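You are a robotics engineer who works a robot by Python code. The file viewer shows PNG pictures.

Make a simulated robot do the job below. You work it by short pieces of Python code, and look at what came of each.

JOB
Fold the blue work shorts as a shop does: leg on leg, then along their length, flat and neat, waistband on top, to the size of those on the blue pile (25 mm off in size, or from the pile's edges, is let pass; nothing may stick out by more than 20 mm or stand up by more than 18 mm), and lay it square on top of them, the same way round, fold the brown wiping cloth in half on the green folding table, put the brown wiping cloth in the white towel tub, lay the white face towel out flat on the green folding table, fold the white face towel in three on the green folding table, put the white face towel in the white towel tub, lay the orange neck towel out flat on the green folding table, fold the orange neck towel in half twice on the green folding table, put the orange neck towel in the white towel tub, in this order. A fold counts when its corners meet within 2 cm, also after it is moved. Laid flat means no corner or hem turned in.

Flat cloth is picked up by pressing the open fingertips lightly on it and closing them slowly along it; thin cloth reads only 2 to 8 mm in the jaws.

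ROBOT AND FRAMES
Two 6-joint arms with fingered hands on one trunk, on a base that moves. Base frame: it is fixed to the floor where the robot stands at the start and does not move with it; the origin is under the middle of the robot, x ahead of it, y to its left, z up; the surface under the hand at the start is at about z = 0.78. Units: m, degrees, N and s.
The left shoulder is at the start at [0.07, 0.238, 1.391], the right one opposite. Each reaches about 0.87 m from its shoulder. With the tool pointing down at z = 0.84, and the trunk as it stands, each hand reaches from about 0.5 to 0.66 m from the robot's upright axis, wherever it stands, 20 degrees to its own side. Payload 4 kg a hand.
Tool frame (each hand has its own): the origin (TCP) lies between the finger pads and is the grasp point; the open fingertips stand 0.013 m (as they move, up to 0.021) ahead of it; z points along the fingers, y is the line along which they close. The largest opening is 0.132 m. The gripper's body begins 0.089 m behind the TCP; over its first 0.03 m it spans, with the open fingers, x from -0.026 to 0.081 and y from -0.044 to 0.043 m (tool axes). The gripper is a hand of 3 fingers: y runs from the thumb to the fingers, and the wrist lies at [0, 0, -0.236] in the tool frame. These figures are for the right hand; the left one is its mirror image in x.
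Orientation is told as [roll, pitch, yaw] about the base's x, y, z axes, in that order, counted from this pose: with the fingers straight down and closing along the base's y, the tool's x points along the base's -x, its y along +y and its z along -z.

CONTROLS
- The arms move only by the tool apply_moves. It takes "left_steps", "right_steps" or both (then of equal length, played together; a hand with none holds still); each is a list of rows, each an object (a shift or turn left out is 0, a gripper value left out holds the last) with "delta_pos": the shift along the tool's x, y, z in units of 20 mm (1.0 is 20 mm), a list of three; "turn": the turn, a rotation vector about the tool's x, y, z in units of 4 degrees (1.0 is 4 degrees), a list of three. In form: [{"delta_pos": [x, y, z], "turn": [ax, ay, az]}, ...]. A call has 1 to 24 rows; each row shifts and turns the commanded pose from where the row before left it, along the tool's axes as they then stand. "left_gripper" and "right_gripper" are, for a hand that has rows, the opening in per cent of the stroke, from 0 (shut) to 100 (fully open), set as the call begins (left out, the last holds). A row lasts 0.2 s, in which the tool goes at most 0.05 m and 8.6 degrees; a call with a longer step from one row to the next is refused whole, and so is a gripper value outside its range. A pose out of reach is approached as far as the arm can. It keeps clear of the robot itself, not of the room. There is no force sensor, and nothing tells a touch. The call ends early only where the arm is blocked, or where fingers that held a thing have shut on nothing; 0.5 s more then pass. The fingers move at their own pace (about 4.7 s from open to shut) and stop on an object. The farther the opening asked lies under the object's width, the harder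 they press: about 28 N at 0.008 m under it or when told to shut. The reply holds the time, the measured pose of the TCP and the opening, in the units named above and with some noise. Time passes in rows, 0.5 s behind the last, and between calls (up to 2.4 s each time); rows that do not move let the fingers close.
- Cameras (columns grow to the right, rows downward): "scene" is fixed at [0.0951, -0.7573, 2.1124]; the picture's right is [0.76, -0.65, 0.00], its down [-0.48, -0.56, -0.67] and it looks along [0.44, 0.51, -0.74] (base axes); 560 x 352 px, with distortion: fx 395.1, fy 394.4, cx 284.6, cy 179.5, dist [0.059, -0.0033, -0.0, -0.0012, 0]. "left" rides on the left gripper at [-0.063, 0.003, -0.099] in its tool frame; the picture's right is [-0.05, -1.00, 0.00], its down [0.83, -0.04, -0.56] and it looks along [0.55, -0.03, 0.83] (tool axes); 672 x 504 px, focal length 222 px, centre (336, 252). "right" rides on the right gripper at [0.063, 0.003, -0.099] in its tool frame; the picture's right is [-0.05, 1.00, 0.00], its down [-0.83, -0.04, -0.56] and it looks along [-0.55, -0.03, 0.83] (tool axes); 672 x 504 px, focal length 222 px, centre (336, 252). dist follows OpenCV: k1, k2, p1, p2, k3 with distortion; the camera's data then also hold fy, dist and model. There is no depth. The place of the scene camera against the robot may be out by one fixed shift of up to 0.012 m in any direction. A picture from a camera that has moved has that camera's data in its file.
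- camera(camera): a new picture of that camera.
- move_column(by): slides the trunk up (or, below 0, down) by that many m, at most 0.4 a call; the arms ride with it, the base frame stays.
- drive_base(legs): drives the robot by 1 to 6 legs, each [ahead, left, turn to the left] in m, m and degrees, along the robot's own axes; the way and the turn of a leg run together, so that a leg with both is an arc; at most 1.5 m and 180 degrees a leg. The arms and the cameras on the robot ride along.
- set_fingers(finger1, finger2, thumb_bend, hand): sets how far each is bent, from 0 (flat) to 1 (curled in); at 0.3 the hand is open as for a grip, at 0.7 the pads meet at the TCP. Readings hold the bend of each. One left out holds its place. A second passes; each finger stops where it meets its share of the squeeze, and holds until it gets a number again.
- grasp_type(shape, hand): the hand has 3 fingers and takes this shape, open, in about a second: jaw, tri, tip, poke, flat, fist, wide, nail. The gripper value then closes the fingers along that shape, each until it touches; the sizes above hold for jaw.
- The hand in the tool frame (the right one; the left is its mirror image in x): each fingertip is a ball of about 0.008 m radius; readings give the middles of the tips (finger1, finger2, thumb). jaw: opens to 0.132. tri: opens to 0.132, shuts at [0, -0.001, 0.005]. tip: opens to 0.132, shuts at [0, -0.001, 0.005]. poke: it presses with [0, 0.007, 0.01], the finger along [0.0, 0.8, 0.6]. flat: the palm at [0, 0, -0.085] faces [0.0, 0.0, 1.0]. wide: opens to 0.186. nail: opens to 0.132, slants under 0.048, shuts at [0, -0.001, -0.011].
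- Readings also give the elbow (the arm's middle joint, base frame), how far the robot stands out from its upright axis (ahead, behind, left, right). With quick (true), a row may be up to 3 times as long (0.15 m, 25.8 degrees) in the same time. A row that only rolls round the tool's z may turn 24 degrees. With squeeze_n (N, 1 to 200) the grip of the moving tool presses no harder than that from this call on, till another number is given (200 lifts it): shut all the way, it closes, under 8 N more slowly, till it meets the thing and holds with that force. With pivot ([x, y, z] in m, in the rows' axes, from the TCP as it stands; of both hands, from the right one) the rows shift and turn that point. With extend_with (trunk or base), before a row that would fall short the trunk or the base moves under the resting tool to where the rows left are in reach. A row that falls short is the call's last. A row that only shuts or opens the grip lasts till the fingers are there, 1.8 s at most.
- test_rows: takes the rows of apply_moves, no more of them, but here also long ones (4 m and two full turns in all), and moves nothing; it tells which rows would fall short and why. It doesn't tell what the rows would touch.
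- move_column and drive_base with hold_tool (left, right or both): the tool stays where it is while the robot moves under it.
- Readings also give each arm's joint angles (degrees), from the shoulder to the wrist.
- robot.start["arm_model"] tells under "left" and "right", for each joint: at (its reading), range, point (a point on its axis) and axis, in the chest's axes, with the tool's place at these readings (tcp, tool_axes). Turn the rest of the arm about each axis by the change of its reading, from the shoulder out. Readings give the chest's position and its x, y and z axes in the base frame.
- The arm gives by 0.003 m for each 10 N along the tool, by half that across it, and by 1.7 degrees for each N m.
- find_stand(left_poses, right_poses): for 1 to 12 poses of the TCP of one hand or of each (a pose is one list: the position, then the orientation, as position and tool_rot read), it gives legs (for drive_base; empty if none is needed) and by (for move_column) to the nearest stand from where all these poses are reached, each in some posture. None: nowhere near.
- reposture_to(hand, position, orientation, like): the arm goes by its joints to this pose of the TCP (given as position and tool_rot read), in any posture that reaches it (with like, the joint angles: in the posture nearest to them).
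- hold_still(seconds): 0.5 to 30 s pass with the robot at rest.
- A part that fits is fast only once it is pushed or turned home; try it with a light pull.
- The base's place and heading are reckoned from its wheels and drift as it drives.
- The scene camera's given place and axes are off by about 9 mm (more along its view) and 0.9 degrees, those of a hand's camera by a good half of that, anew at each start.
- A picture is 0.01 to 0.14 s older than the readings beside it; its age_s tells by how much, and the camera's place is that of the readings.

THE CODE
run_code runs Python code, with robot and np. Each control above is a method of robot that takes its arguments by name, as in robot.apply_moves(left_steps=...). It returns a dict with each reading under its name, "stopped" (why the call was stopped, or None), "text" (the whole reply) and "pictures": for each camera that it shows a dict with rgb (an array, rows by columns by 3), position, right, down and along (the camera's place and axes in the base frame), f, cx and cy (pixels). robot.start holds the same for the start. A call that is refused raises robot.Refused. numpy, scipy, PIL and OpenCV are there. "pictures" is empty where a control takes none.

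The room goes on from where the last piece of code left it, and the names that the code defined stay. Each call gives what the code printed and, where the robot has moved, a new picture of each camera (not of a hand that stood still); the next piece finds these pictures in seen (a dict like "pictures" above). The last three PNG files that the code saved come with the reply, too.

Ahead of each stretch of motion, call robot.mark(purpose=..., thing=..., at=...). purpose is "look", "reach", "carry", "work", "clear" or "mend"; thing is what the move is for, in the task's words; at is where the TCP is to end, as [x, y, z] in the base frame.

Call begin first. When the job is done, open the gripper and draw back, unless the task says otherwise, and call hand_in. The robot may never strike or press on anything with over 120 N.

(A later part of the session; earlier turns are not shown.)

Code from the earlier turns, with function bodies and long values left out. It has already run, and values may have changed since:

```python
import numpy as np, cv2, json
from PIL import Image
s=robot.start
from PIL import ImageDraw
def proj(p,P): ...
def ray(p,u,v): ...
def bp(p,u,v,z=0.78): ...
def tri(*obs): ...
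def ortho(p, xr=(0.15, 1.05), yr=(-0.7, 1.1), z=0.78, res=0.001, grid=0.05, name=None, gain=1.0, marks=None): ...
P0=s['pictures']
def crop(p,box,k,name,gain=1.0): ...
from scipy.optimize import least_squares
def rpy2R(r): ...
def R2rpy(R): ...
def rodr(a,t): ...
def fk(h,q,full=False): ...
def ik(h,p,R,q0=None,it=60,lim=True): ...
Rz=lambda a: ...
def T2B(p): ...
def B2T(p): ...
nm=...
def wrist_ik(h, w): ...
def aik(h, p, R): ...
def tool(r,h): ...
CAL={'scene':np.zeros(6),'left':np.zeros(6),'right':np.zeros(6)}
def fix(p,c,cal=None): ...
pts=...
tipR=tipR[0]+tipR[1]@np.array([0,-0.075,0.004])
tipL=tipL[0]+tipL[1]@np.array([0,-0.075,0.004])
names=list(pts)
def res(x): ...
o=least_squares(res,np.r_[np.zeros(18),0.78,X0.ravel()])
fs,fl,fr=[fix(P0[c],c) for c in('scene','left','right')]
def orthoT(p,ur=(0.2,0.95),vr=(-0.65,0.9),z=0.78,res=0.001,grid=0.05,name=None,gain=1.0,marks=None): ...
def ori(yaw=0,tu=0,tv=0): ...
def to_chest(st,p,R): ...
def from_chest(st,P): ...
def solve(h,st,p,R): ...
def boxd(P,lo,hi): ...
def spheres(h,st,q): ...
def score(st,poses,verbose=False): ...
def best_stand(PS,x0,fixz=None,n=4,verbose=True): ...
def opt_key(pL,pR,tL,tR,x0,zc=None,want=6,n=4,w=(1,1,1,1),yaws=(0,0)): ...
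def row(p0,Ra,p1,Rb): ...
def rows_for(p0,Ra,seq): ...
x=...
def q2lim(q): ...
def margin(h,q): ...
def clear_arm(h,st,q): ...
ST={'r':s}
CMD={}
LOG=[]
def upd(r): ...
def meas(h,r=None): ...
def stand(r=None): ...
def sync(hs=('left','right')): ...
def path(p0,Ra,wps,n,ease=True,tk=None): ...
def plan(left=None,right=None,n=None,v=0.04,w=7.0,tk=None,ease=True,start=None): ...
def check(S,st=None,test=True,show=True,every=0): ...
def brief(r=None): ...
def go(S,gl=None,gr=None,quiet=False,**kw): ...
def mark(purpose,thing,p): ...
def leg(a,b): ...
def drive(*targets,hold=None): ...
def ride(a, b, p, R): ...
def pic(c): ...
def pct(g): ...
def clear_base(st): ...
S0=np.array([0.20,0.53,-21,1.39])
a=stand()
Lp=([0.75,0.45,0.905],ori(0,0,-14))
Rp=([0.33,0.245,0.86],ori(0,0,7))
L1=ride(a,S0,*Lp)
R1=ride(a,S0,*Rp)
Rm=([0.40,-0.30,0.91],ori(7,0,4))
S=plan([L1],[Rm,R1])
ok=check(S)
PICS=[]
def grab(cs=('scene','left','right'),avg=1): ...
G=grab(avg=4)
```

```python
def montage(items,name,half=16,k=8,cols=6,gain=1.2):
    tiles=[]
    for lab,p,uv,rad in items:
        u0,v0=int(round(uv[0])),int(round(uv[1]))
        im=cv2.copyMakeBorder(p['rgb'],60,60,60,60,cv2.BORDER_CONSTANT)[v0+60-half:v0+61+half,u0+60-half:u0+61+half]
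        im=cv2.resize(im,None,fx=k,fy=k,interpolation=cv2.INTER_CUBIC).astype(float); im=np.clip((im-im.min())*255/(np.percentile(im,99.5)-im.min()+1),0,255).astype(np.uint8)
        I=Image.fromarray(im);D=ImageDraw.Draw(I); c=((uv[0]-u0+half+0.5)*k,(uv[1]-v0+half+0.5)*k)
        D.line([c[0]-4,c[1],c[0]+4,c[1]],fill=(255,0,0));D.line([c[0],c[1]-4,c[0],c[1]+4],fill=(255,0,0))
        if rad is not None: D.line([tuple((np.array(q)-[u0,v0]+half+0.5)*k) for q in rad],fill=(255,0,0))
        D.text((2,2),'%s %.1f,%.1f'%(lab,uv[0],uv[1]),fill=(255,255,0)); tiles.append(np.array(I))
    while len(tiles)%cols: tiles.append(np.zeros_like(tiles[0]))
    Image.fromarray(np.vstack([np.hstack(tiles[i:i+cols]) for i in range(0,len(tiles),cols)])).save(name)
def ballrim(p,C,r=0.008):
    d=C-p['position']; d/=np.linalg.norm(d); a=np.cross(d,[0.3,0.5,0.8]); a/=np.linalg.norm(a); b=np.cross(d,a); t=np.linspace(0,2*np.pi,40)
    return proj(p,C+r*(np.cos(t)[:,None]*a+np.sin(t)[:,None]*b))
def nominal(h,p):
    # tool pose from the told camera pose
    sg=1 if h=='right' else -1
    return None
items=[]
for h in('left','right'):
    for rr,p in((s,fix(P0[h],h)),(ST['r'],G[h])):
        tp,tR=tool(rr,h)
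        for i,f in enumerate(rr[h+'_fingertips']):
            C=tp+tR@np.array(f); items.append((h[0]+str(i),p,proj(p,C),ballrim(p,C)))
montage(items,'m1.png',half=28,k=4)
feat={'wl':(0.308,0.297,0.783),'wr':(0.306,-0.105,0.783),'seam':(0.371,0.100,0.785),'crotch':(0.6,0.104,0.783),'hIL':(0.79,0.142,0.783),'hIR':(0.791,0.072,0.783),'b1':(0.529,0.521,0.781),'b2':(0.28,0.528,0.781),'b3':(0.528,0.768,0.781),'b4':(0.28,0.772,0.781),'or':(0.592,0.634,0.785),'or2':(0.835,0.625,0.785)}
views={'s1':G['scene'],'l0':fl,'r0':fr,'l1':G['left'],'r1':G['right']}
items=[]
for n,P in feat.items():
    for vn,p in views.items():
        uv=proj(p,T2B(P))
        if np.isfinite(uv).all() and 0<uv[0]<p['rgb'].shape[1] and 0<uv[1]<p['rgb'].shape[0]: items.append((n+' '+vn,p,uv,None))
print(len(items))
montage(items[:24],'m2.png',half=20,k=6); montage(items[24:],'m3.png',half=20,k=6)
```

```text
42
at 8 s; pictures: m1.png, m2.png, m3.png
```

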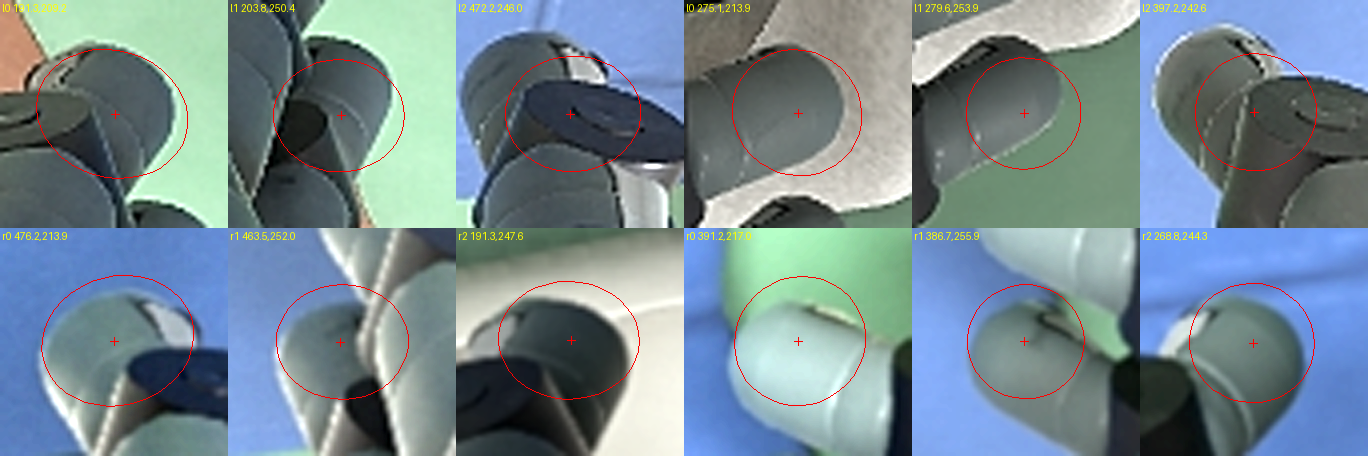

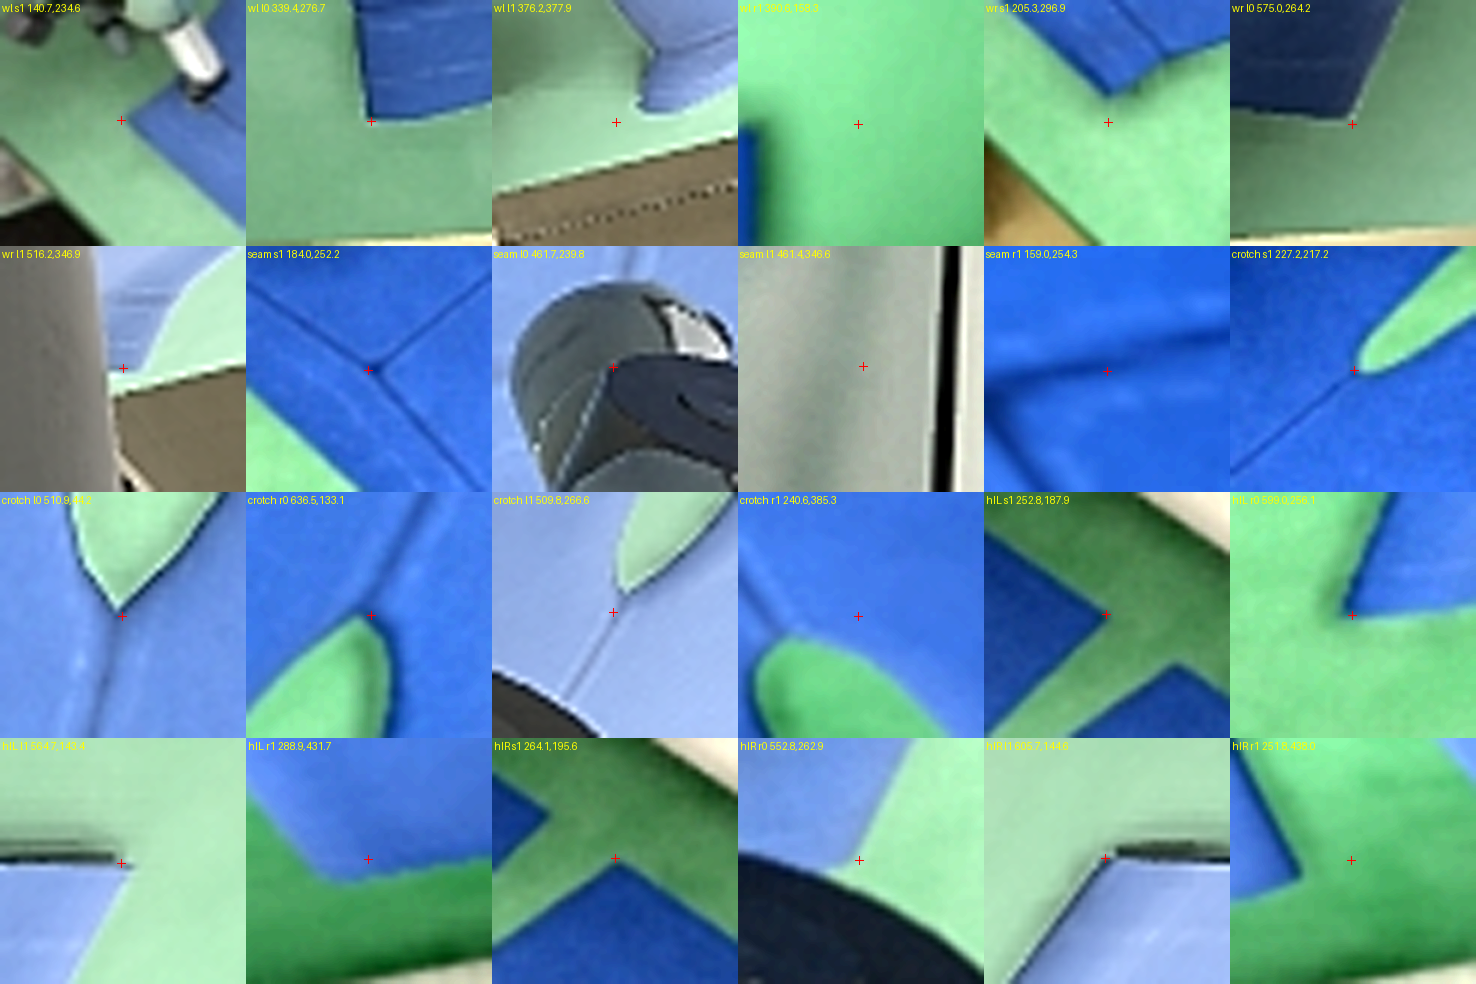

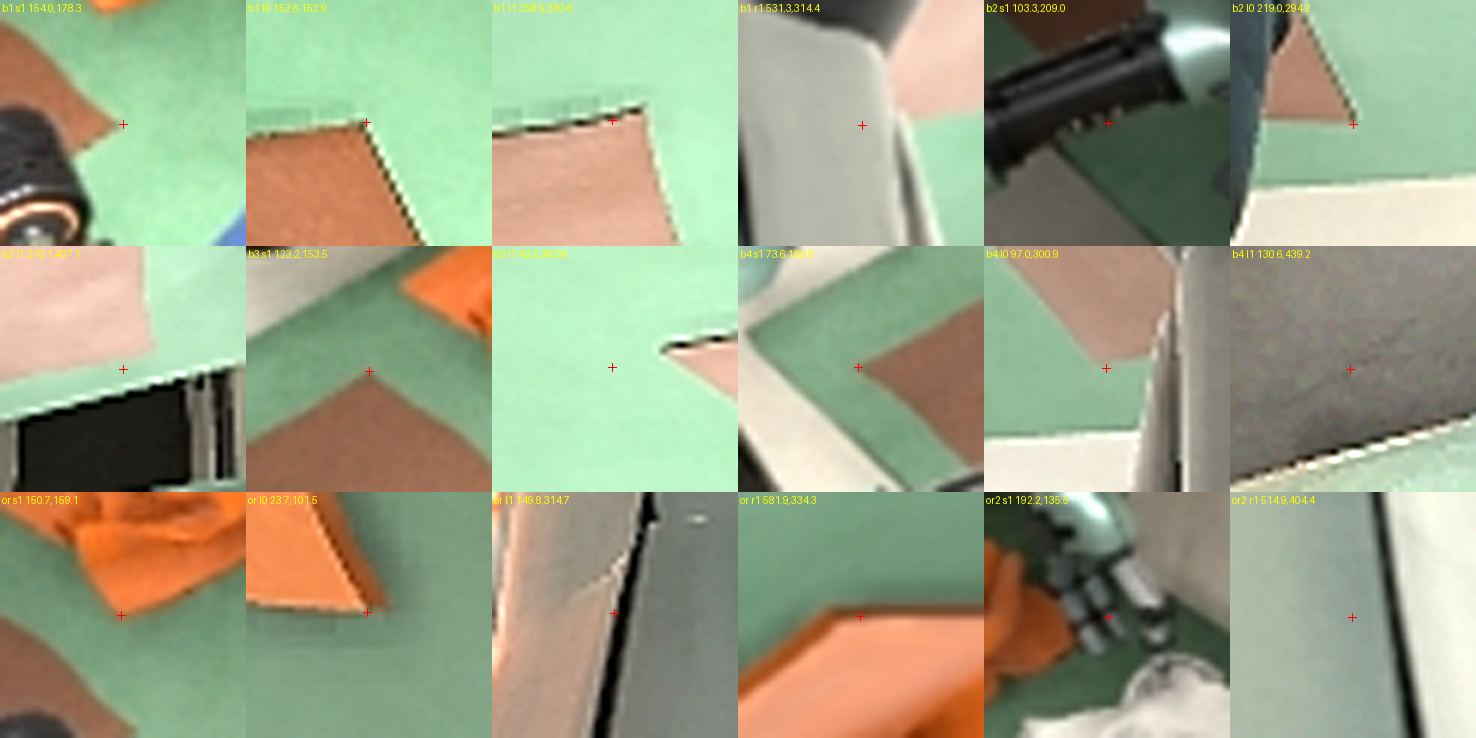

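```python
off={('wl','s1'):(6,0),('wl','l0'):(-2,-1),('wl','l1'):(25,-12),('wl','r1'):(-101,1),('wr','s1'):(5,-25),('wr','l0'):(-1,-5),('wr','l1'):(20,2),
('seam','s1'):(7,0),('seam','r1'):(-118,25),('crotch','s1'):(6,0),('crotch','l0'):(-4,-6),('crotch','r0'):(-9,-3),('crotch','l1'):(12,-17),('crotch','r1'):(-68,19),
('hIL','s1'):(1,0),('hIL','r0'):(-7,2),('hIL','l1'):(10,3),('hIL','r1'):(-33,25),('hIR','s1'):(2,4),('hIR','r0'):(-7,8),('hIR','l1'):(3,1),('hIR','r1'):(-49,17),
('b1','s1'):(-4,-1),('b1','l0'):(-2,2),('b1','l1'):(32,-12),('b2','l0'):(2,-2),('b2','l1'):(32,-19),('b3','s1'):(0,2),('b3','l1'):(50,-17),('b4','s1'):(1,2),('b4','l0'):(-5,-3),('or','s1'):(1,1),('or','l0'):(0,0),('or','r1'):(-28,-4)}
RAW={'s1':('scene',PICS[-1][1]['scene'],0),'s0':('scene',P0['scene'],0),'l0':('left',P0['left'],0),'r0':('right',P0['right'],0),'l1':('left',PICS[-1][1]['left'],1),'r1':('right',PICS[-1][1]['right'],1)}
OBS=[(n,vn,proj(views[vn],T2B(feat[n]))+np.array(d)/6) for (n,vn),d in off.items()]
OBS+=[('b2','s0',np.array((102.9,209.1)))]
PT={n:T2B(P) for n,P in feat.items() if n!='or2'}
for n,P in zip(names,x[19:].reshape(-1,3)):
    if n[0] in'pt': PT[n]=P; OBS+=[(n,'s0',np.array(pts[n]['scene'])),(n,'r0',np.array(pts[n]['right']))]
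DZ={n:(0.002,0.0015) for n in('b1','b2','b3','b4')}; DZ.update({n:(0.006,0.004) for n in('wl','wr','seam','crotch','hIL','hIR','or')})
# fingertip observations
TIPS=[]
r1=ST['r']
for h,rr,raw,pf,ds in(('left',s,P0['left'],fl,[(-3.2,-1.5),(-3.2,-4.5),(-11,-5)]),('left',r1,RAW['l1'][1],G['left'],[(-4.5,-2),(-5,-4.5),(-10.5,-5.5)]),('right',s,P0['right'],fr,[(-0.7,5),(0,4.5),(-2.5,4.5)]),('right',r1,RAW['r1'][1],G['right'],[(-1.5,6),(0,4),(-2.7,4.5)])):
    tp,tR=tool(rr,h)
    for f,d,w in zip(rr[h+'_fingertips'],ds,(4,4,2.8)):
        C=tp+tR@np.array(f); TIPS.append((h,raw,C,proj(pf,C)+d,w))
tp,tR=tool(r1,'left'); STIPS=[(0,tipR,(300.5,260.2)),(0,tipL,(181.6,186.8))]+[(1,tp+tR@np.array(f),uv) for f,uv in zip(r1['left_fingertips'],((193.7,137.2),(190,139.7),(200,139)))]
piv={1:np.r_[r1['robot x, y, heading'][:2],0]}
def drift(p,e,c):
    q=dict(p); M=Rz(np.degrees(e[2])); q['position']=M@(p['position']-c)+c+[e[0],e[1],0]
    for k in('right','down','along'): q[k]=M@p[k]
    return q
nm=list(PT)
def res2(x):
    cal={'scene':x[:6],'left':x[6:12],'right':x[12:18]}; zt=x[18]; D={1:x[19:22]}; X=dict(zip(nm,x[22:].reshape(-1,3)))
    F={vn:(drift(fix(p,c,cal),D[k],piv[k]) if k else fix(p,c,cal)) for vn,(c,p,k) in RAW.items()}; r=[]
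    r+=list(x[:3]/0.008)+list(x[3:6]/np.radians(0.6))
    for o in(6,12): r+=list(x[o:o+3]/0.003)+list(x[o+3:o+6]/np.radians(0.35))
    r.append((zt-0.78)/0.005); r+=list(D[1]/[0.02,0.02,0.03])
    for n,vn,uv in OBS: r+=list((proj(F[vn],X[n])-uv)/(0.6 if vn[0]=='s' else 1.0))
    for n,(d,sg) in DZ.items(): r.append((X[n][2]-zt-d)/sg)
    for h,raw,C,uv,w in TIPS: r+=list((proj(fix(raw,h,cal),C)-uv)/w)
    for k,C,uv in STIPS:
        if k: C=Rz(np.degrees(D[k][2]))@(C-piv[k])+piv[k]+[D[k][0],D[k][1],0]
        r+=list((proj(F['s0'],C)-uv)/0.8)
    return np.array(r)
o=least_squares(res2,np.r_[CAL['scene'],CAL['left'],CAL['right'],0.78,0,0,0,np.array([PT[n] for n in nm]).ravel()],loss='soft_l1',x_scale=0.01); x2=o.x
sd=np.sqrt(np.diag(np.linalg.inv(o.jac.T@o.jac)))
print(o.cost,len(o.fun),'zt',x2[18],sd[18],'drift',x2[19:21],np.degrees(x2[21]))
for i,c in enumerate(('scene','left','right')): print(c,(x2[6*i:6*i+3]*1000).round(1),np.degrees(x2[6*i+3:6*i+6]).round(2),(sd[6*i:6*i+3]*1000).round(1),np.degrees(sd[6*i+3:6*i+6]).round(2))
for n,P in zip(nm,x2[22:].reshape(-1,3)): print(n,B2T(P).round(4))
rr=o.fun[22:22+2*len(OBS)].reshape(-1,2)
print([(n,vn,e.round(1).tolist()) for (n,vn,_),e in zip(OBS,rr) if np.abs(e).max()>1.5]); print(o.fun[-34:].round(1))
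```

```text
Traceback (most recent call last):
  File "code19", line 10, in <module>
    for n,P in zip(names,x[19:].reshape(-1,3)):
                         ~^^^^^
TypeError: 'float' object is not subscriptable
at 8 s; pictures: none, as the robot has not moved
```

```python
for n in pts:
    if n[0] in'pt':
        PT[n]=tri((fs,*pts[n]['scene']),(fr,*pts[n]['right']))[0]; OBS+=[(n,'s0',np.array(pts[n]['scene'])),(n,'r0',np.array(pts[n]['right']))]
DZ={n:(0.002,0.0015) for n in('b1','b2','b3','b4')}; DZ.update({n:(0.006,0.004) for n in('wl','wr','seam','crotch','hIL','hIR','or')})
TIPS=[]
r1=ST['r']
for h,rr,raw,pf,ds in(('left',s,P0['left'],fl,[(-3.2,-1.5),(-3.2,-4.5),(-11,-5)]),('left',r1,RAW['l1'][1],G['left'],[(-4.5,-2),(-5,-4.5),(-10.5,-5.5)]),('right',s,P0['right'],fr,[(-0.7,5),(0,4.5),(-2.5,4.5)]),('right',r1,RAW['r1'][1],G['right'],[(-1.5,6),(0,4),(-2.7,4.5)])):
    tp,tR=tool(rr,h)
    for f,d,w in zip(rr[h+'_fingertips'],ds,(4,4,2.8)):
        C=tp+tR@np.array(f); TIPS.append((h,raw,C,proj(pf,C)+d,w))
tp,tR=tool(r1,'left'); STIPS=[(0,tipR,(300.5,260.2)),(0,tipL,(181.6,186.8))]+[(1,tp+tR@np.array(f),uv) for f,uv in zip(r1['left_fingertips'],((193.7,137.2),(190,139.7),(200,139)))]
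piv={1:np.r_[r1['robot x, y, heading'][:2],0]}
def drift(p,e,c):
    q=dict(p); M=Rz(np.degrees(e[2])); q['position']=M@(p['position']-c)+c+[e[0],e[1],0]
    for k in('right','down','along'): q[k]=M@p[k]
    return q
nm=list(PT)
def res2(x):
    cal={'scene':x[:6],'left':x[6:12],'right':x[12:18]}; zt=x[18]; D={1:x[19:22]}; X=dict(zip(nm,x[22:].reshape(-1,3)))
    F={vn:(drift(fix(p,c,cal),D[k],piv[k]) if k else fix(p,c,cal)) for vn,(c,p,k) in RAW.items()}; r=[]
    r+=list(x[:3]/0.008)+list(x[3:6]/np.radians(0.6))
    for o in(6,12): r+=list(x[o:o+3]/0.003)+list(x[o+3:o+6]/np.radians(0.35))
    r.append((zt-0.78)/0.005); r+=list(D[1]/[0.02,0.02,0.03])
    for n,vn,uv in OBS: r+=list((proj(F[vn],X[n])-uv)/(0.6 if vn[0]=='s' else 1.0))
    for n,(d,sg) in DZ.items(): r.append((X[n][2]-zt-d)/sg)
    for h,raw,C,uv,w in TIPS: r+=list((proj(fix(raw,h,cal),C)-uv)/w)
    for k,C,uv in STIPS:
        if k: C=Rz(np.degrees(D[k][2]))@(C-piv[k])+piv[k]+[D[k][0],D[k][1],0]
        r+=list((proj(F['s0'],C)-uv)/0.8)
    return np.array(r)
o=least_squares(res2,np.r_[CAL['scene'],CAL['left'],CAL['right'],0.78,0,0,0,np.array([PT[n] for n in nm]).ravel()],loss='soft_l1',x_scale=0.01); x2=o.x
sd=np.sqrt(np.diag(np.linalg.inv(o.jac.T@o.jac)))
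print(o.cost,len(o.fun),'zt',x2[18],sd[18],'drift',x2[19:21],np.degrees(x2[21]))
for i,c in enumerate(('scene','left','right')): print(c,(x2[6*i:6*i+3]*1000).round(1),np.degrees(x2[6*i+3:6*i+6]).round(2),(sd[6*i:6*i+3]*1000).round(1),np.degrees(sd[6*i+3:6*i+6]).round(2))
for n,P in zip(nm,x2[22:].reshape(-1,3)): print(n,B2T(P).round(4))
rr=o.fun[22:22+2*len(OBS)].reshape(-1,2)
print([(n,vn,e.round(1).tolist()) for (n,vn,_),e in zip(OBS,rr) if np.abs(e).max()>1.5]); print(o.fun[-34:].round(1))
```

```text
20.765538611054673 165 zt 0.7786479993272726 0.0016689391601163966 drift [0.00012975 0.00951469] 0.005816261163802159
scene [ -0.4 -14.   -2.2] [0.27 0.23 0.16] [5.7 9.5 5.4] [0.33 0.21 0.16]
left [ 3.4  4.4 -2.8] [-0.3   0.15 -0.07] [1.1 1.  1.3] [0.21 0.18 0.17]
right [ 2.9 -1.6  3.1] [-0.16 -0.31  0.5 ] [1.  0.9 1.1] [0.23 0.21 0.15]
wl [0.3069 0.2928 0.7857]
wr [ 0.3115 -0.1007  0.7945]
seam [0.3716 0.0953 0.7849]
crotch [0.5993 0.0985 0.7838]
hIL [0.7894 0.1374 0.7839]
hIR [0.7901 0.0665 0.7838]
b1 [0.5268 0.52   0.7804]
b2 [0.2773 0.5251 0.7807]
b3 [0.5285 0.7686 0.7806]
b4 [0.2795 0.7704 0.7807]
or [0.5914 0.6333 0.7827]
pA [ 0.5761 -0.2332  0.8088]
pB [ 0.5683 -0.4213  0.8105]
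pC [ 0.4964 -0.5191  0.8047]
pD [ 0.4824 -0.5362  0.802 ]
tFL [ 0.6061 -0.222   0.8565]
tBL [ 0.87   -0.2202  0.8508]
tFR [ 0.6094 -0.5717  0.8545]
[]
[-0.3 -0.5 -0.2  0.2  0.6  0.1 -0.3 -0.4 -0.1  0.1  1.   0.4  0.4 -0.4
  0.2 -0.3 -0.   0.   0.2 -0.6 -0.1 -0.1  0.3 -0.1 -0.2 -1.5 -0.2 -0.3
  0.8  0.4  0.2  0.6  0.9  3.8]
at 8 s; pictures: none, as the robot has not moved
```

```python
for i,c in enumerate(('scene','left','right')): CAL[c]=x2[6*i:6*i+6].copy()
DRIFT=np.array([0.0001,0.0095,0.0])   # true minus told (base axes) + heading in rad
_fix=fix
def fix(p,c,cal=None):
    q=_fix(p,c,cal)
    if c=='scene' and cal is None:
        cpt=np.r_[ST['r']['robot x, y, heading'][:2],0]; M=Rz(-np.degrees(DRIFT[2]))
        q['position']=M@(q['position']-cpt-[DRIFT[0],DRIFT[1],0])+cpt
        for k in('right','down','along'): q[k]=M@q[k]
    return q
G={c:fix(p,c) for c,p in PICS[-1][1].items()}
def bpT(p,u,v,z): return B2T(bp(p,u,v,z))
def triT(*o):
    X,e=tri(*o); return B2T(X).round(4),np.round(e,4)
crop(G['left'],(190,30,450,290),4,'c1.png',1.1); crop(G['scene'],(170,130,230,180),18,'c2.png',1.2); crop(G['right'],(360,380,460,450),10,'c3.png',1.3)
print(triT((G['left'],416,170),(G['scene'],217.7,169),(G['right'],389,415)))
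print('waist corner',bpT(G['right'],373.8,159.5,0.785),'edge',bpT(G['right'],374,207,0.785))
print('side edge',[bpT(G['left'],u,v,0.785).round(4) for u,v in((345.5,217),(346,250),(347,273))],'hem',[bpT(G['left'],u,v,0.785).round(4) for u,v in((406,141),(566,144))])
```

```text
(array([0.7568, 0.331 , 0.7905]), array([0.0006, 0.0011, 0.001 ]))
waist corner [0.30630381 0.28372098 0.785     ] edge [0.34397325 0.2856177  0.785     ]
side edge [array([0.7038, 0.4023, 0.785 ]), array([0.6581, 0.3974, 0.785 ]), array([0.6201, 0.3923, 0.785 ])] hem [array([0.7839, 0.3469, 0.785 ]), array([0.7878, 0.13  , 0.785 ])]
at 8 s; pictures: c1.png, c2.png, c3.png
```

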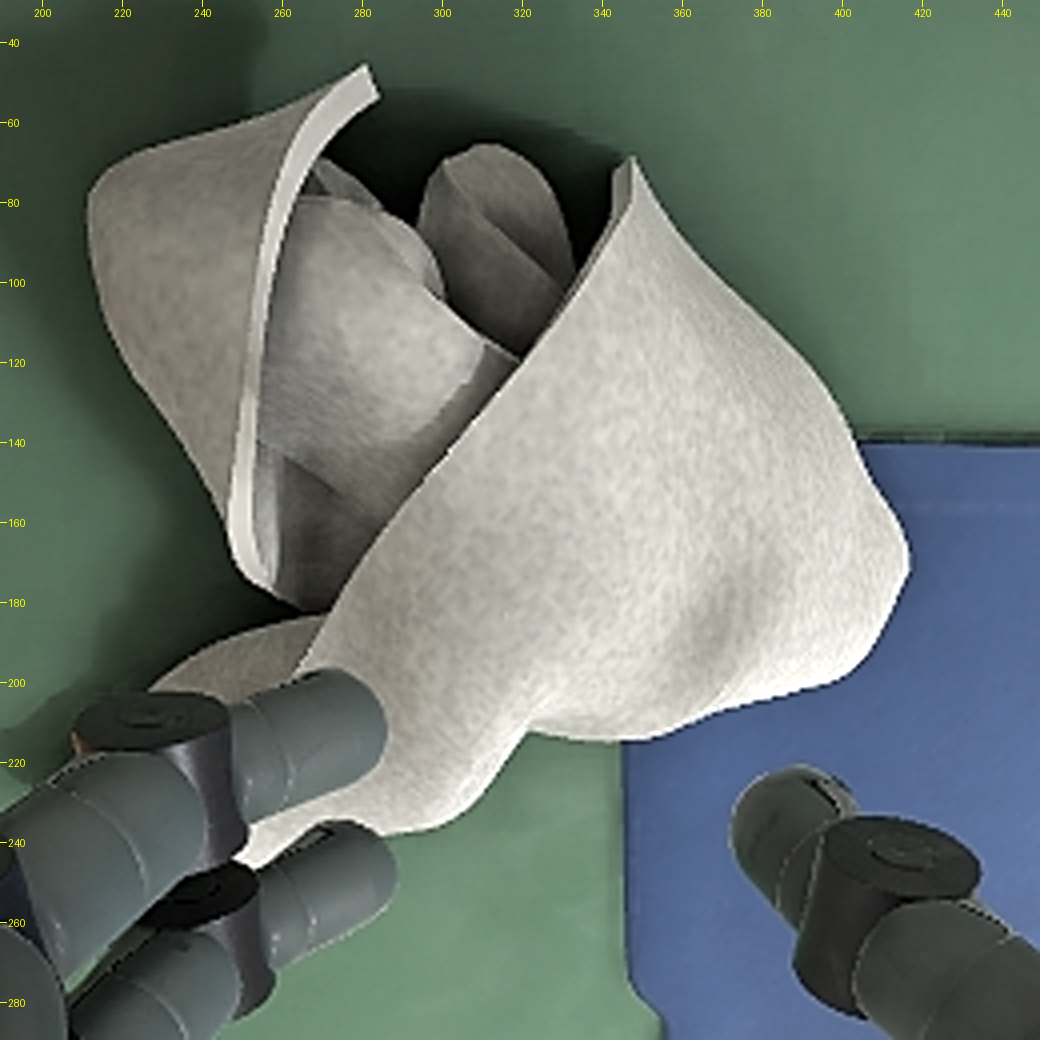

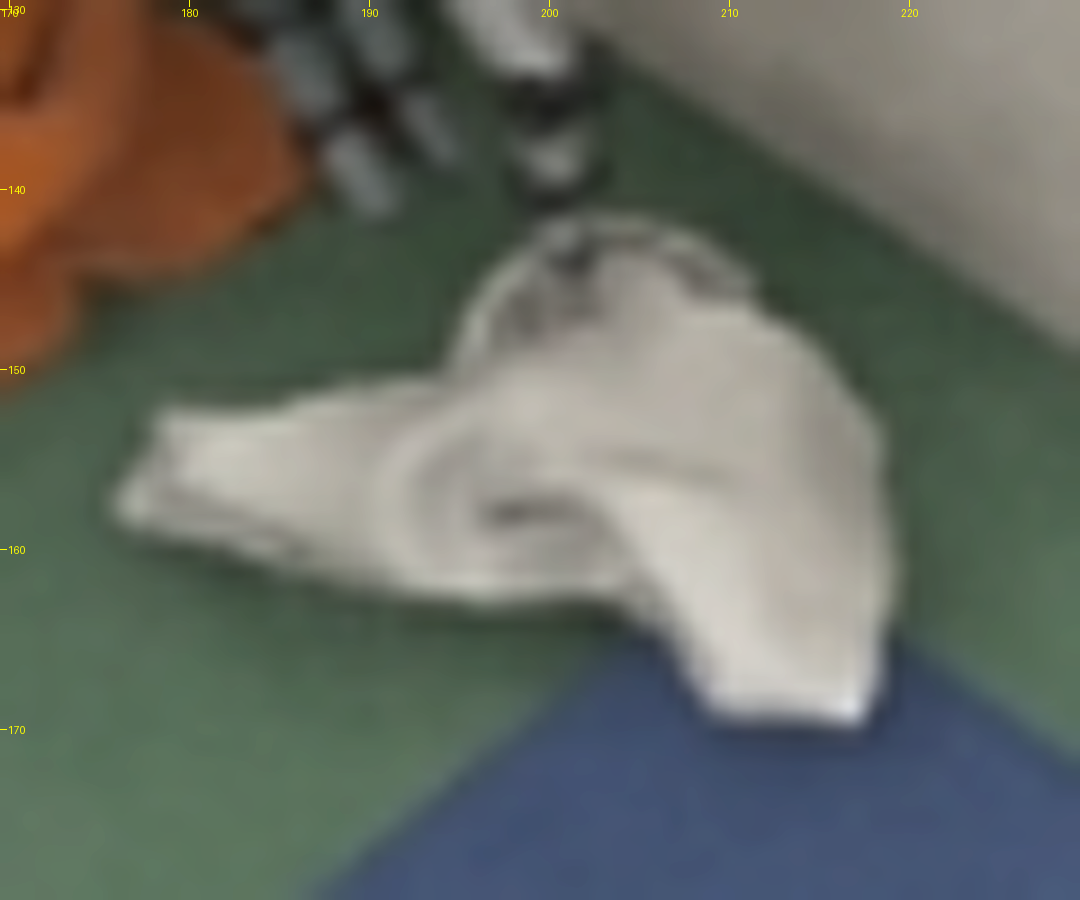

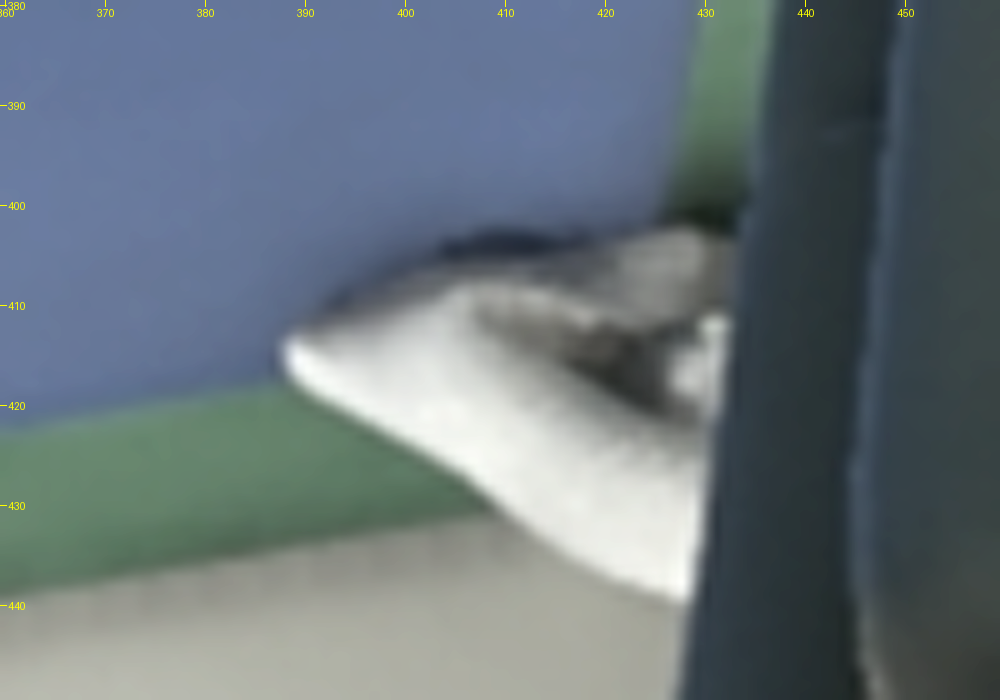

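```python
def hold(hs,n): return {h:[CMD[h]]*n for h in hs}
tg=[0.765,0.435,0.812]
S=plan(left=[(tg,ori(0,0,-6))],v=0.02); ok=check(S)
if ok:
    mark('reach','white face towel (lies on the shorts)',tg)
    go(S,gl=pct(0.07))
    r=go(hold(['left'],2),gl=0); print(r['left_fingertips'])
```

```text
rows 7 tight: {'left j2': (1.241, 2), 'left back': (0.046, 6)}
every row is in reach
left at [0.7648 0.4346 0.8135] off cmd mm [-0.2 -0.4  1.5] gap 0.0691 bend [0.49, 0.49, 0.49] q [28.5, -10.4, 0.0, 52.1, -3.7, -78.4, 116.2]
right at [0.3315 0.2408 0.8608] off cmd mm [-0.6 -0.2 -0.1] gap 0.0477 bend [0.55, 0.55, 0.56] q [-33.9, 2.4, 0.0, 127.2, 8.5, -95.4, -109.5]
stand [  0.197   0.524 -20.8     1.39 ] clock 9.5 stopped None
left at [0.7643 0.4344 0.813 ] off cmd mm [-0.7 -0.6  1. ] gap 0.0202 bend [0.72, 0.71, 0.57] q [28.3, -10.4, 0.0, 52.2, -3.6, -78.4, 116.3]
right at [0.3317 0.2406 0.8608] off cmd mm [-0.4 -0.5 -0.1] gap 0.0477 bend [0.55, 0.55, 0.56] q [-33.9, 2.4, 0.0, 127.2, 8.5, -95.4, -109.5]
stand [  0.198   0.524 -20.8     1.39 ] clock 13.8 stopped None
[[-0.0119, 0.0027, 0.0041], [0.0117, 0.0054, 0.0037], [-0.0001, -0.028, 0.0029]]
at 14 s; pictures: scene, left
```

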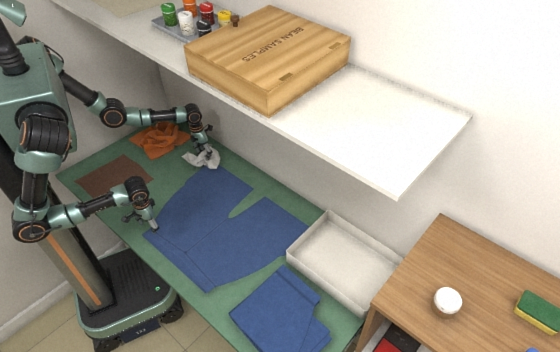

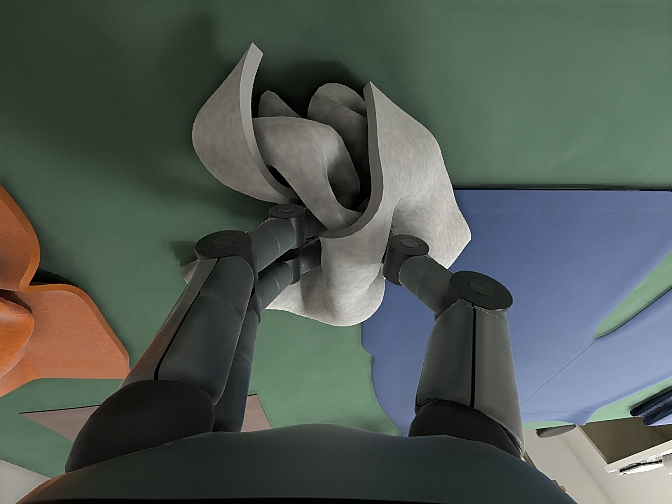

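```python
tg=[0.745,0.55,0.816]
S=plan(left=[([0.762,0.46,0.828],ori(0,0,-6)),([0.75,0.525,0.828],ori(0,0,-4)),(tg,ori(0,0,-3))],v=0.02); ok=check(S)
if ok:
    mark('carry','white face towel (off the shorts)',tg)
    go(S)
```

```text
rows 9 tight: {'left j2': (2.589, 0), 'left back': (0.046, 0)}
every row is in reach
left at [0.7456 0.5474 0.8186] off cmd mm [ 0.6 -2.6  2.6] gap 0.0198 bend [0.72, 0.71, 0.57] q [14.8, -1.2, 0.0, 74.7, 1.8, -87.9, 111.0]
right at [0.3316 0.2403 0.8606] off cmd mm [-0.5 -0.7 -0.3] gap 0.0477 bend [0.55, 0.55, 0.56] q [-33.8, 2.4, 0.0, 127.1, 8.5, -95.4, -109.5]
stand [  0.197   0.523 -20.8     1.39 ] clock 16.1 stopped None
at 16 s; pictures: scene, left
```

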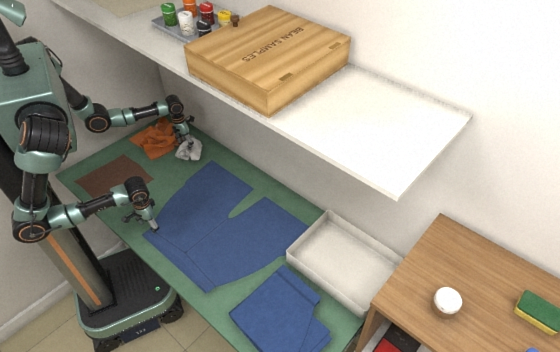

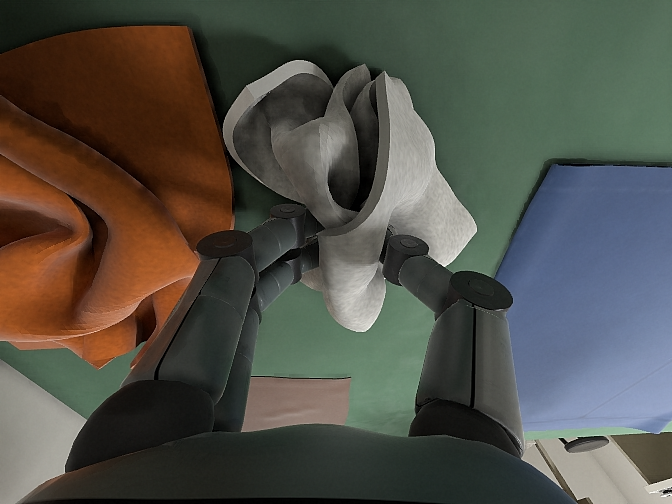

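```python
G=grab(('left',),avg=3)
print('hem corner',[bpT(G['left'],u,v,0.784).round(4) for u,v in((553,165),(495,272),(671,168))])
st=stand()
for tv in(0,-3,-6,-9):
    for z in(0.792,0.83):
        q=solve('left',st,[0.757,0.385,z],ori(0,0,tv)); print('L',tv,z,None if q is None else (q.round(0),margin('left',q).min().round(1)))
for tu in(0,-5,5):
  for tv in(-3,0,3,6):
    q=solve('right',st,[0.335,0.261,0.792],ori(0,tu,tv)); print('R',tu,tv,q.round(0),margin('right',q).min().round(1))
```

```text
hem corner [array([0.7821, 0.4075, 0.784 ]), array([0.6959, 0.4049, 0.784 ]), array([0.7837, 0.3248, 0.784 ])]
L 0 0.792 None
L 0 0.83 (array([ 38., -16.,  37., -13., -77., 124.]), np.float64(-1.4))
L -3 0.792 (array([ 43., -14.,  21.,  -9., -64., 124.]), np.float64(2.1))
L -3 0.83 (array([ 35., -16.,  42., -10., -77., 122.]), np.float64(-1.2))
L -6 0.792 (array([ 39., -14.,  29.,  -6., -66., 121.]), np.float64(1.7))
L -6 0.83 (array([ 33., -15.,  46.,  -7., -77., 120.]), np.float64(-1.0))
L -9 0.792 (array([ 36., -13.,  34.,  -3., -66., 119.]), np.float64(1.8))
L -9 0.83 (array([ 31., -14.,  49.,  -4., -77., 119.]), np.float64(-0.6))
R 0 -3 [ -35.  -14.  114.  -15.  -77. -116.] -5.3
R 0 0 [ -34.  -11.  114.   -9.  -80. -115.] -2.1
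R 0 3 [ -33.   -8.  114.   -4.  -82. -115.] 1.0
R 0 6 [ -32.   -5.  113.    1.  -83. -114.] 4.1
R -5 -3 [ -32.  -15.  112.  -18.  -83. -116.] -6.4
R -5 0 [ -31.  -12.  112.  -13.  -85. -115.] -3.4
R -5 3 [ -30.   -9.  112.   -8.  -87. -114.] -0.5
R -5 6 [ -29.   -7.  111.   -2.  -89. -113.] 2.5
R 5 -3 [ -38.  -13.  116.  -11.  -71. -116.] -3.8
R 5 0 [ -38.  -10.  116.   -6.  -73. -116.] -0.6
R 5 3 [ -37.   -6.  115.   -0.  -75. -115.] 2.7
R 5 6 [ -36.   -3.  115.    5.  -77. -114.] 5.8
at 16 s; pictures: none, as the robot has not moved
```

```python
mark('clear','white face towel',[0.745,0.54,0.88])
go(hold(['left'],1),gl=pct(0.06),quiet=True)
tg=[0.756,0.387,0.806]
S=plan(left=[([0.745,0.545,0.86],ori(0,0,-4)),([0.752,0.50,0.885],ori(0,0,-8)),([0.757,0.44,0.865],ori(0,0,-9)),([0.757,0.40,0.828],ori(0,0,-6)),(tg,ori(0,0,-4))],v=0.025); ok=check(S)
if ok:
    mark('reach','blue work shorts',tg)
    go(S,gl=pct(0.05))
```

```text
rows 15 tight: {'left j2': (-0.575, 10)}
left hand would fall short: row 10, 11, 12, 13, 14, 15 (row 10: the arm would meet the robot's body; short by 0.006 m and 0.0 degrees; another posture of the arm reaches the last pose; with extend_with the robot looks for a place from which the rows are in reach)
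at 18 s; pictures: scene, left
```

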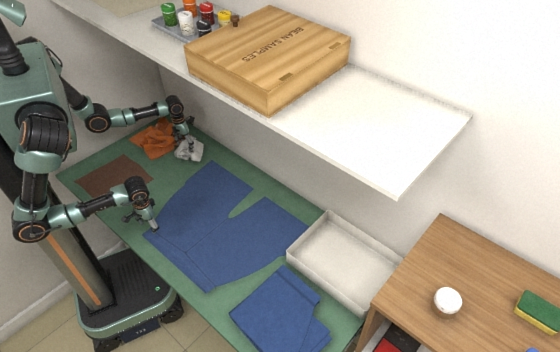

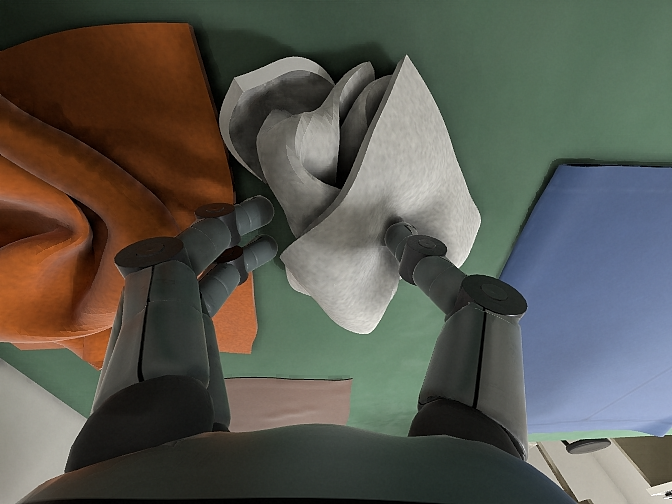

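```python
S=plan(left=[([0.747,0.545,0.86],ori(0,0,-6)),([0.762,0.505,0.882],ori(0,0,-11)),([0.772,0.445,0.862],ori(0,0,-12)),([0.766,0.405,0.826],ori(0,0,-8)),(tg,ori(0,0,-4.5))],v=0.025); ok=check(S)
if ok:
    mark('reach','blue work shorts',tg)
    go(S,gl=pct(0.05))
    print(ST['r']['left_fingertips'])
```

```text
rows 17 tight: {'left j2': (0.228, 16), 'left back': (0.039, 9)}
every row is in reach
!! stopped in row 7 (left hand): the held thing left the tool; the commanded pose is now the measured one clock: 20.0
left_position: [0.6864, 0.6068, 0.8801]
left_tool_rot: [-10.1, -0.2, 7.6]
left_finger_gap: 0.0486
left_shape: jaw
left_bend: [0.55, 0.55, 0.55]
left_fingertips: [[-0.012, 0.0319, 0.0047], [0.0121, 0.0318, 0.0051], [0.0001, -0.0331, 0.0042]]
left_joint angles: [17.5, -1.7, 0.0, 81.5, 7.8, -95.0, 112.2]
left_elbow: [0.371, 0.723, 1.094]
right_position: [0.298, 0.2818, 0.8607]
right_tool_rot: [6.9, -0.1, 8.2]
right_finger_gap: 0.0477
right_shape: jaw
right_bend: [0.55, 0.55, 0.56]
right_fingertips: [[0.012, 0.0317, 0.0048], [-0.0118, 0.0311, 0.0048], [0.0004, -0.0327, 0.0035]]
right_joint angles: [-33.8, 2.4, 0.0, 127.2, 8.5, -95.5, -109.5]
right_elbow: [-0.01, 0.32, 1.108]
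left joints allow a turn about the tool's z of: [280.0, -60.0]
trunk travel left (down, up): [-0.836, 0.104]
robot x, y, heading: [0.1283, 0.5444, -13.3]
stands out: [0.6, 0.25, 0.29, 0.3]
chest position: [0.1311, 0.5444, 1.3901]
chest axes: [[0.9735, -0.2287, -0.0018], [0.2287, 0.9735, 0.0003], [0.0016, -0.0007, 1.0]]
stopped in row 7 (left hand): the held thing left the tool; the commanded pose is now the measured one
left at [0.7597 0.512  0.8801] off cmd mm [  3.7 125.   74.1] gap 0.0486 bend [0.55, 0.55, 0.55] q [17.5, -1.7, 0.0, 81.5, 7.8, -95.0, 112.2]
right at [0.3322 0.2405 0.8607] off cmd mm [ 0.1 -0.5 -0.2] gap 0.0477 bend [0.55, 0.55, 0.56] q [-33.8, 2.4, 0.0, 127.2, 8.5, -95.5, -109.5]
stand [  0.198   0.524 -20.8     1.39 ] clock 20.0 stopped stopped in row 7 (left hand): the held thing left the tool; the commanded pose is now the measured one
[[-0.012, 0.0319, 0.0047], [0.0121, 0.0318, 0.0051], [0.0001, -0.0331, 0.0042]]
at 20 s; pictures: scene, left
```

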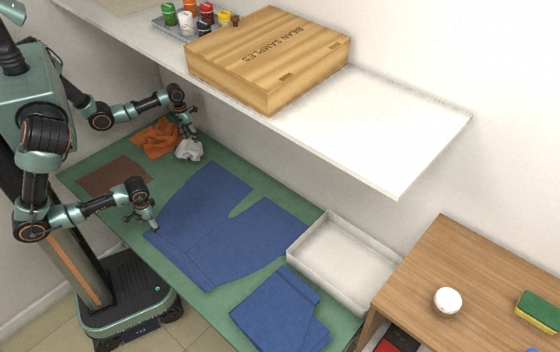

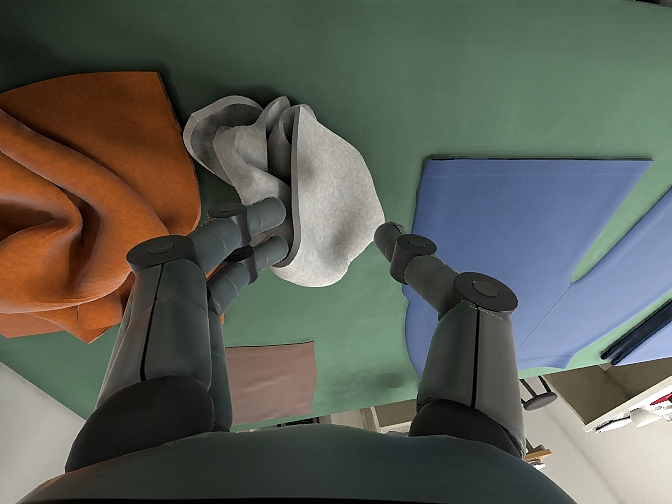

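```python
def go(S,gl=None,gr=None,quiet=False,**kw):
    n=len(next(iter(S.values()))); k=int(np.ceil(n/24)); b=np.linspace(0,n,k+1).round().astype(int)
    for j in range(k):
        a={h+'_steps':rows_for(*CMD[h],S[h][b[j]:b[j+1]]) for h in S}
        if j==0:
            if gl is not None: a['left_gripper']=gl
            if gr is not None: a['right_gripper']=gr
        r=upd(robot.apply_moves(**a,**kw)); LOG.append(r)
        for h in S: CMD[h]=S[h][b[j+1]-1]
        if r['stopped'] or 'short' in r['text']:
            print('!!',r['stopped'],[l for l in r['text'].split('\n') if l.split(':')[0] not in s]); brief(r); sync(list(S)); r['bad']=True; return r
    if not quiet: brief(r)
    return r
G=grab(('left',),avg=2); print([bpT(G['left'],u,v,0.784).round(4) for u,v in((426,159),(414,225),(653,160))])
S=plan(left=[([0.773,0.45,0.863],ori(0,0,-12)),([0.766,0.405,0.826],ori(0,0,-8)),(tg,ori(0,0,-4.5))],v=0.025); ok=check(S)
if ok:
    go(S); print(ST['r']['left_fingertips'])
```

```text
[array([0.7825, 0.4084, 0.784 ]), array([0.7148, 0.4019, 0.784 ]), array([0.7871, 0.1282, 0.784 ])]
rows 9 tight: {'left j2': (0.154, 8), 'left back': (0.038, 3)}
every row is in reach
left at [0.7553 0.3883 0.8074] off cmd mm [-0.7  1.3  1.4] gap 0.0496 bend [0.55, 0.55, 0.55] q [34.3, -14.9, 0.0, 39.9, -8.6, -72.9, 121.3]
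right at [0.3317 0.2406 0.8607] off cmd mm [-0.4 -0.5 -0.2] gap 0.0477 bend [0.55, 0.55, 0.56] q [-33.9, 2.4, 0.0, 127.2, 8.5, -95.4, -109.5]
stand [  0.198   0.524 -20.8     1.39 ] clock 23.1 stopped None
[[-0.0119, 0.033, 0.0045], [0.0112, 0.0331, 0.0047], [0.0002, -0.035, 0.0033]]
at 23 s; pictures: scene, left
```

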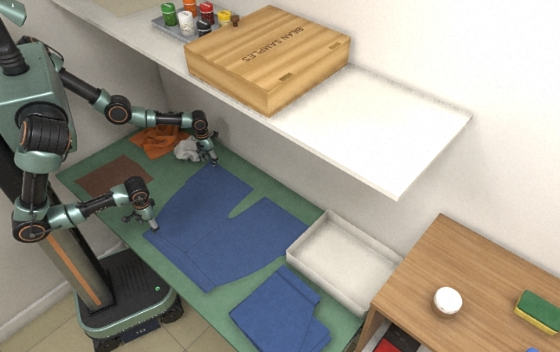

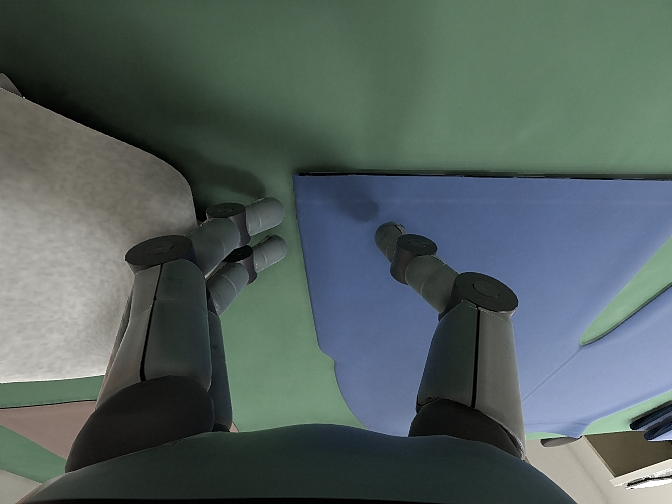

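```python
G2=grab(('left',),avg=3)
crop(G2['left'],(240,150,420,270),7,'c1.png',1.4)
print(triT((G2['left'],294,175.5),(G['left'],426,159),(fix(PICS[-3][1]['left'],'left'),553,165)))
def tips(h,r=None):
    r=r or ST['r']; p,R=meas(h,r); return (p+np.array(r[h+'_fingertips'])@R.T).round(4)
print(tips('left'))
tg=[0.756,0.385,0.7915]
S=plan(left=[(tg,ori(0,0,-4.5))],n=4); 
if check(S):
    S['left']+=[S['left'][-1]]
    go(S); print(ST['r']['left_fingertips']); print(tips('left'))
```

```text
(array([0.7821, 0.4076, 0.7836]), array([0.0002, 0.0005, 0.0003]))
[[0.7673 0.4208 0.8003]
 [0.7442 0.421  0.8001]
 [0.7551 0.3532 0.8069]]
rows 4 tight: {'left j2': (0.389, 0)}
every row is in reach
left at [0.7556 0.387  0.797 ] off cmd mm [-0.4  2.   5.5] gap 0.0499 bend [0.55, 0.55, 0.55] q [37.4, -14.6, 0.0, 32.5, -8.5, -68.8, 122.5]
right at [0.3311 0.2406 0.8607] off cmd mm [-1.  -0.4 -0.2] gap 0.0477 bend [0.55, 0.55, 0.56] q [-33.8, 2.4, 0.0, 127.1, 8.5, -95.4, -109.5]
stand [  0.196   0.524 -20.8     1.39 ] clock 24.3 stopped None
[[-0.012, 0.031, 0.0057], [0.0112, 0.0331, 0.0047], [0.0002, -0.035, 0.0033]]
[[0.7676 0.4175 0.7891]
 [0.7444 0.4197 0.7899]
 [0.7554 0.3518 0.7963]]
at 24 s; pictures: scene, left, c1.png
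```

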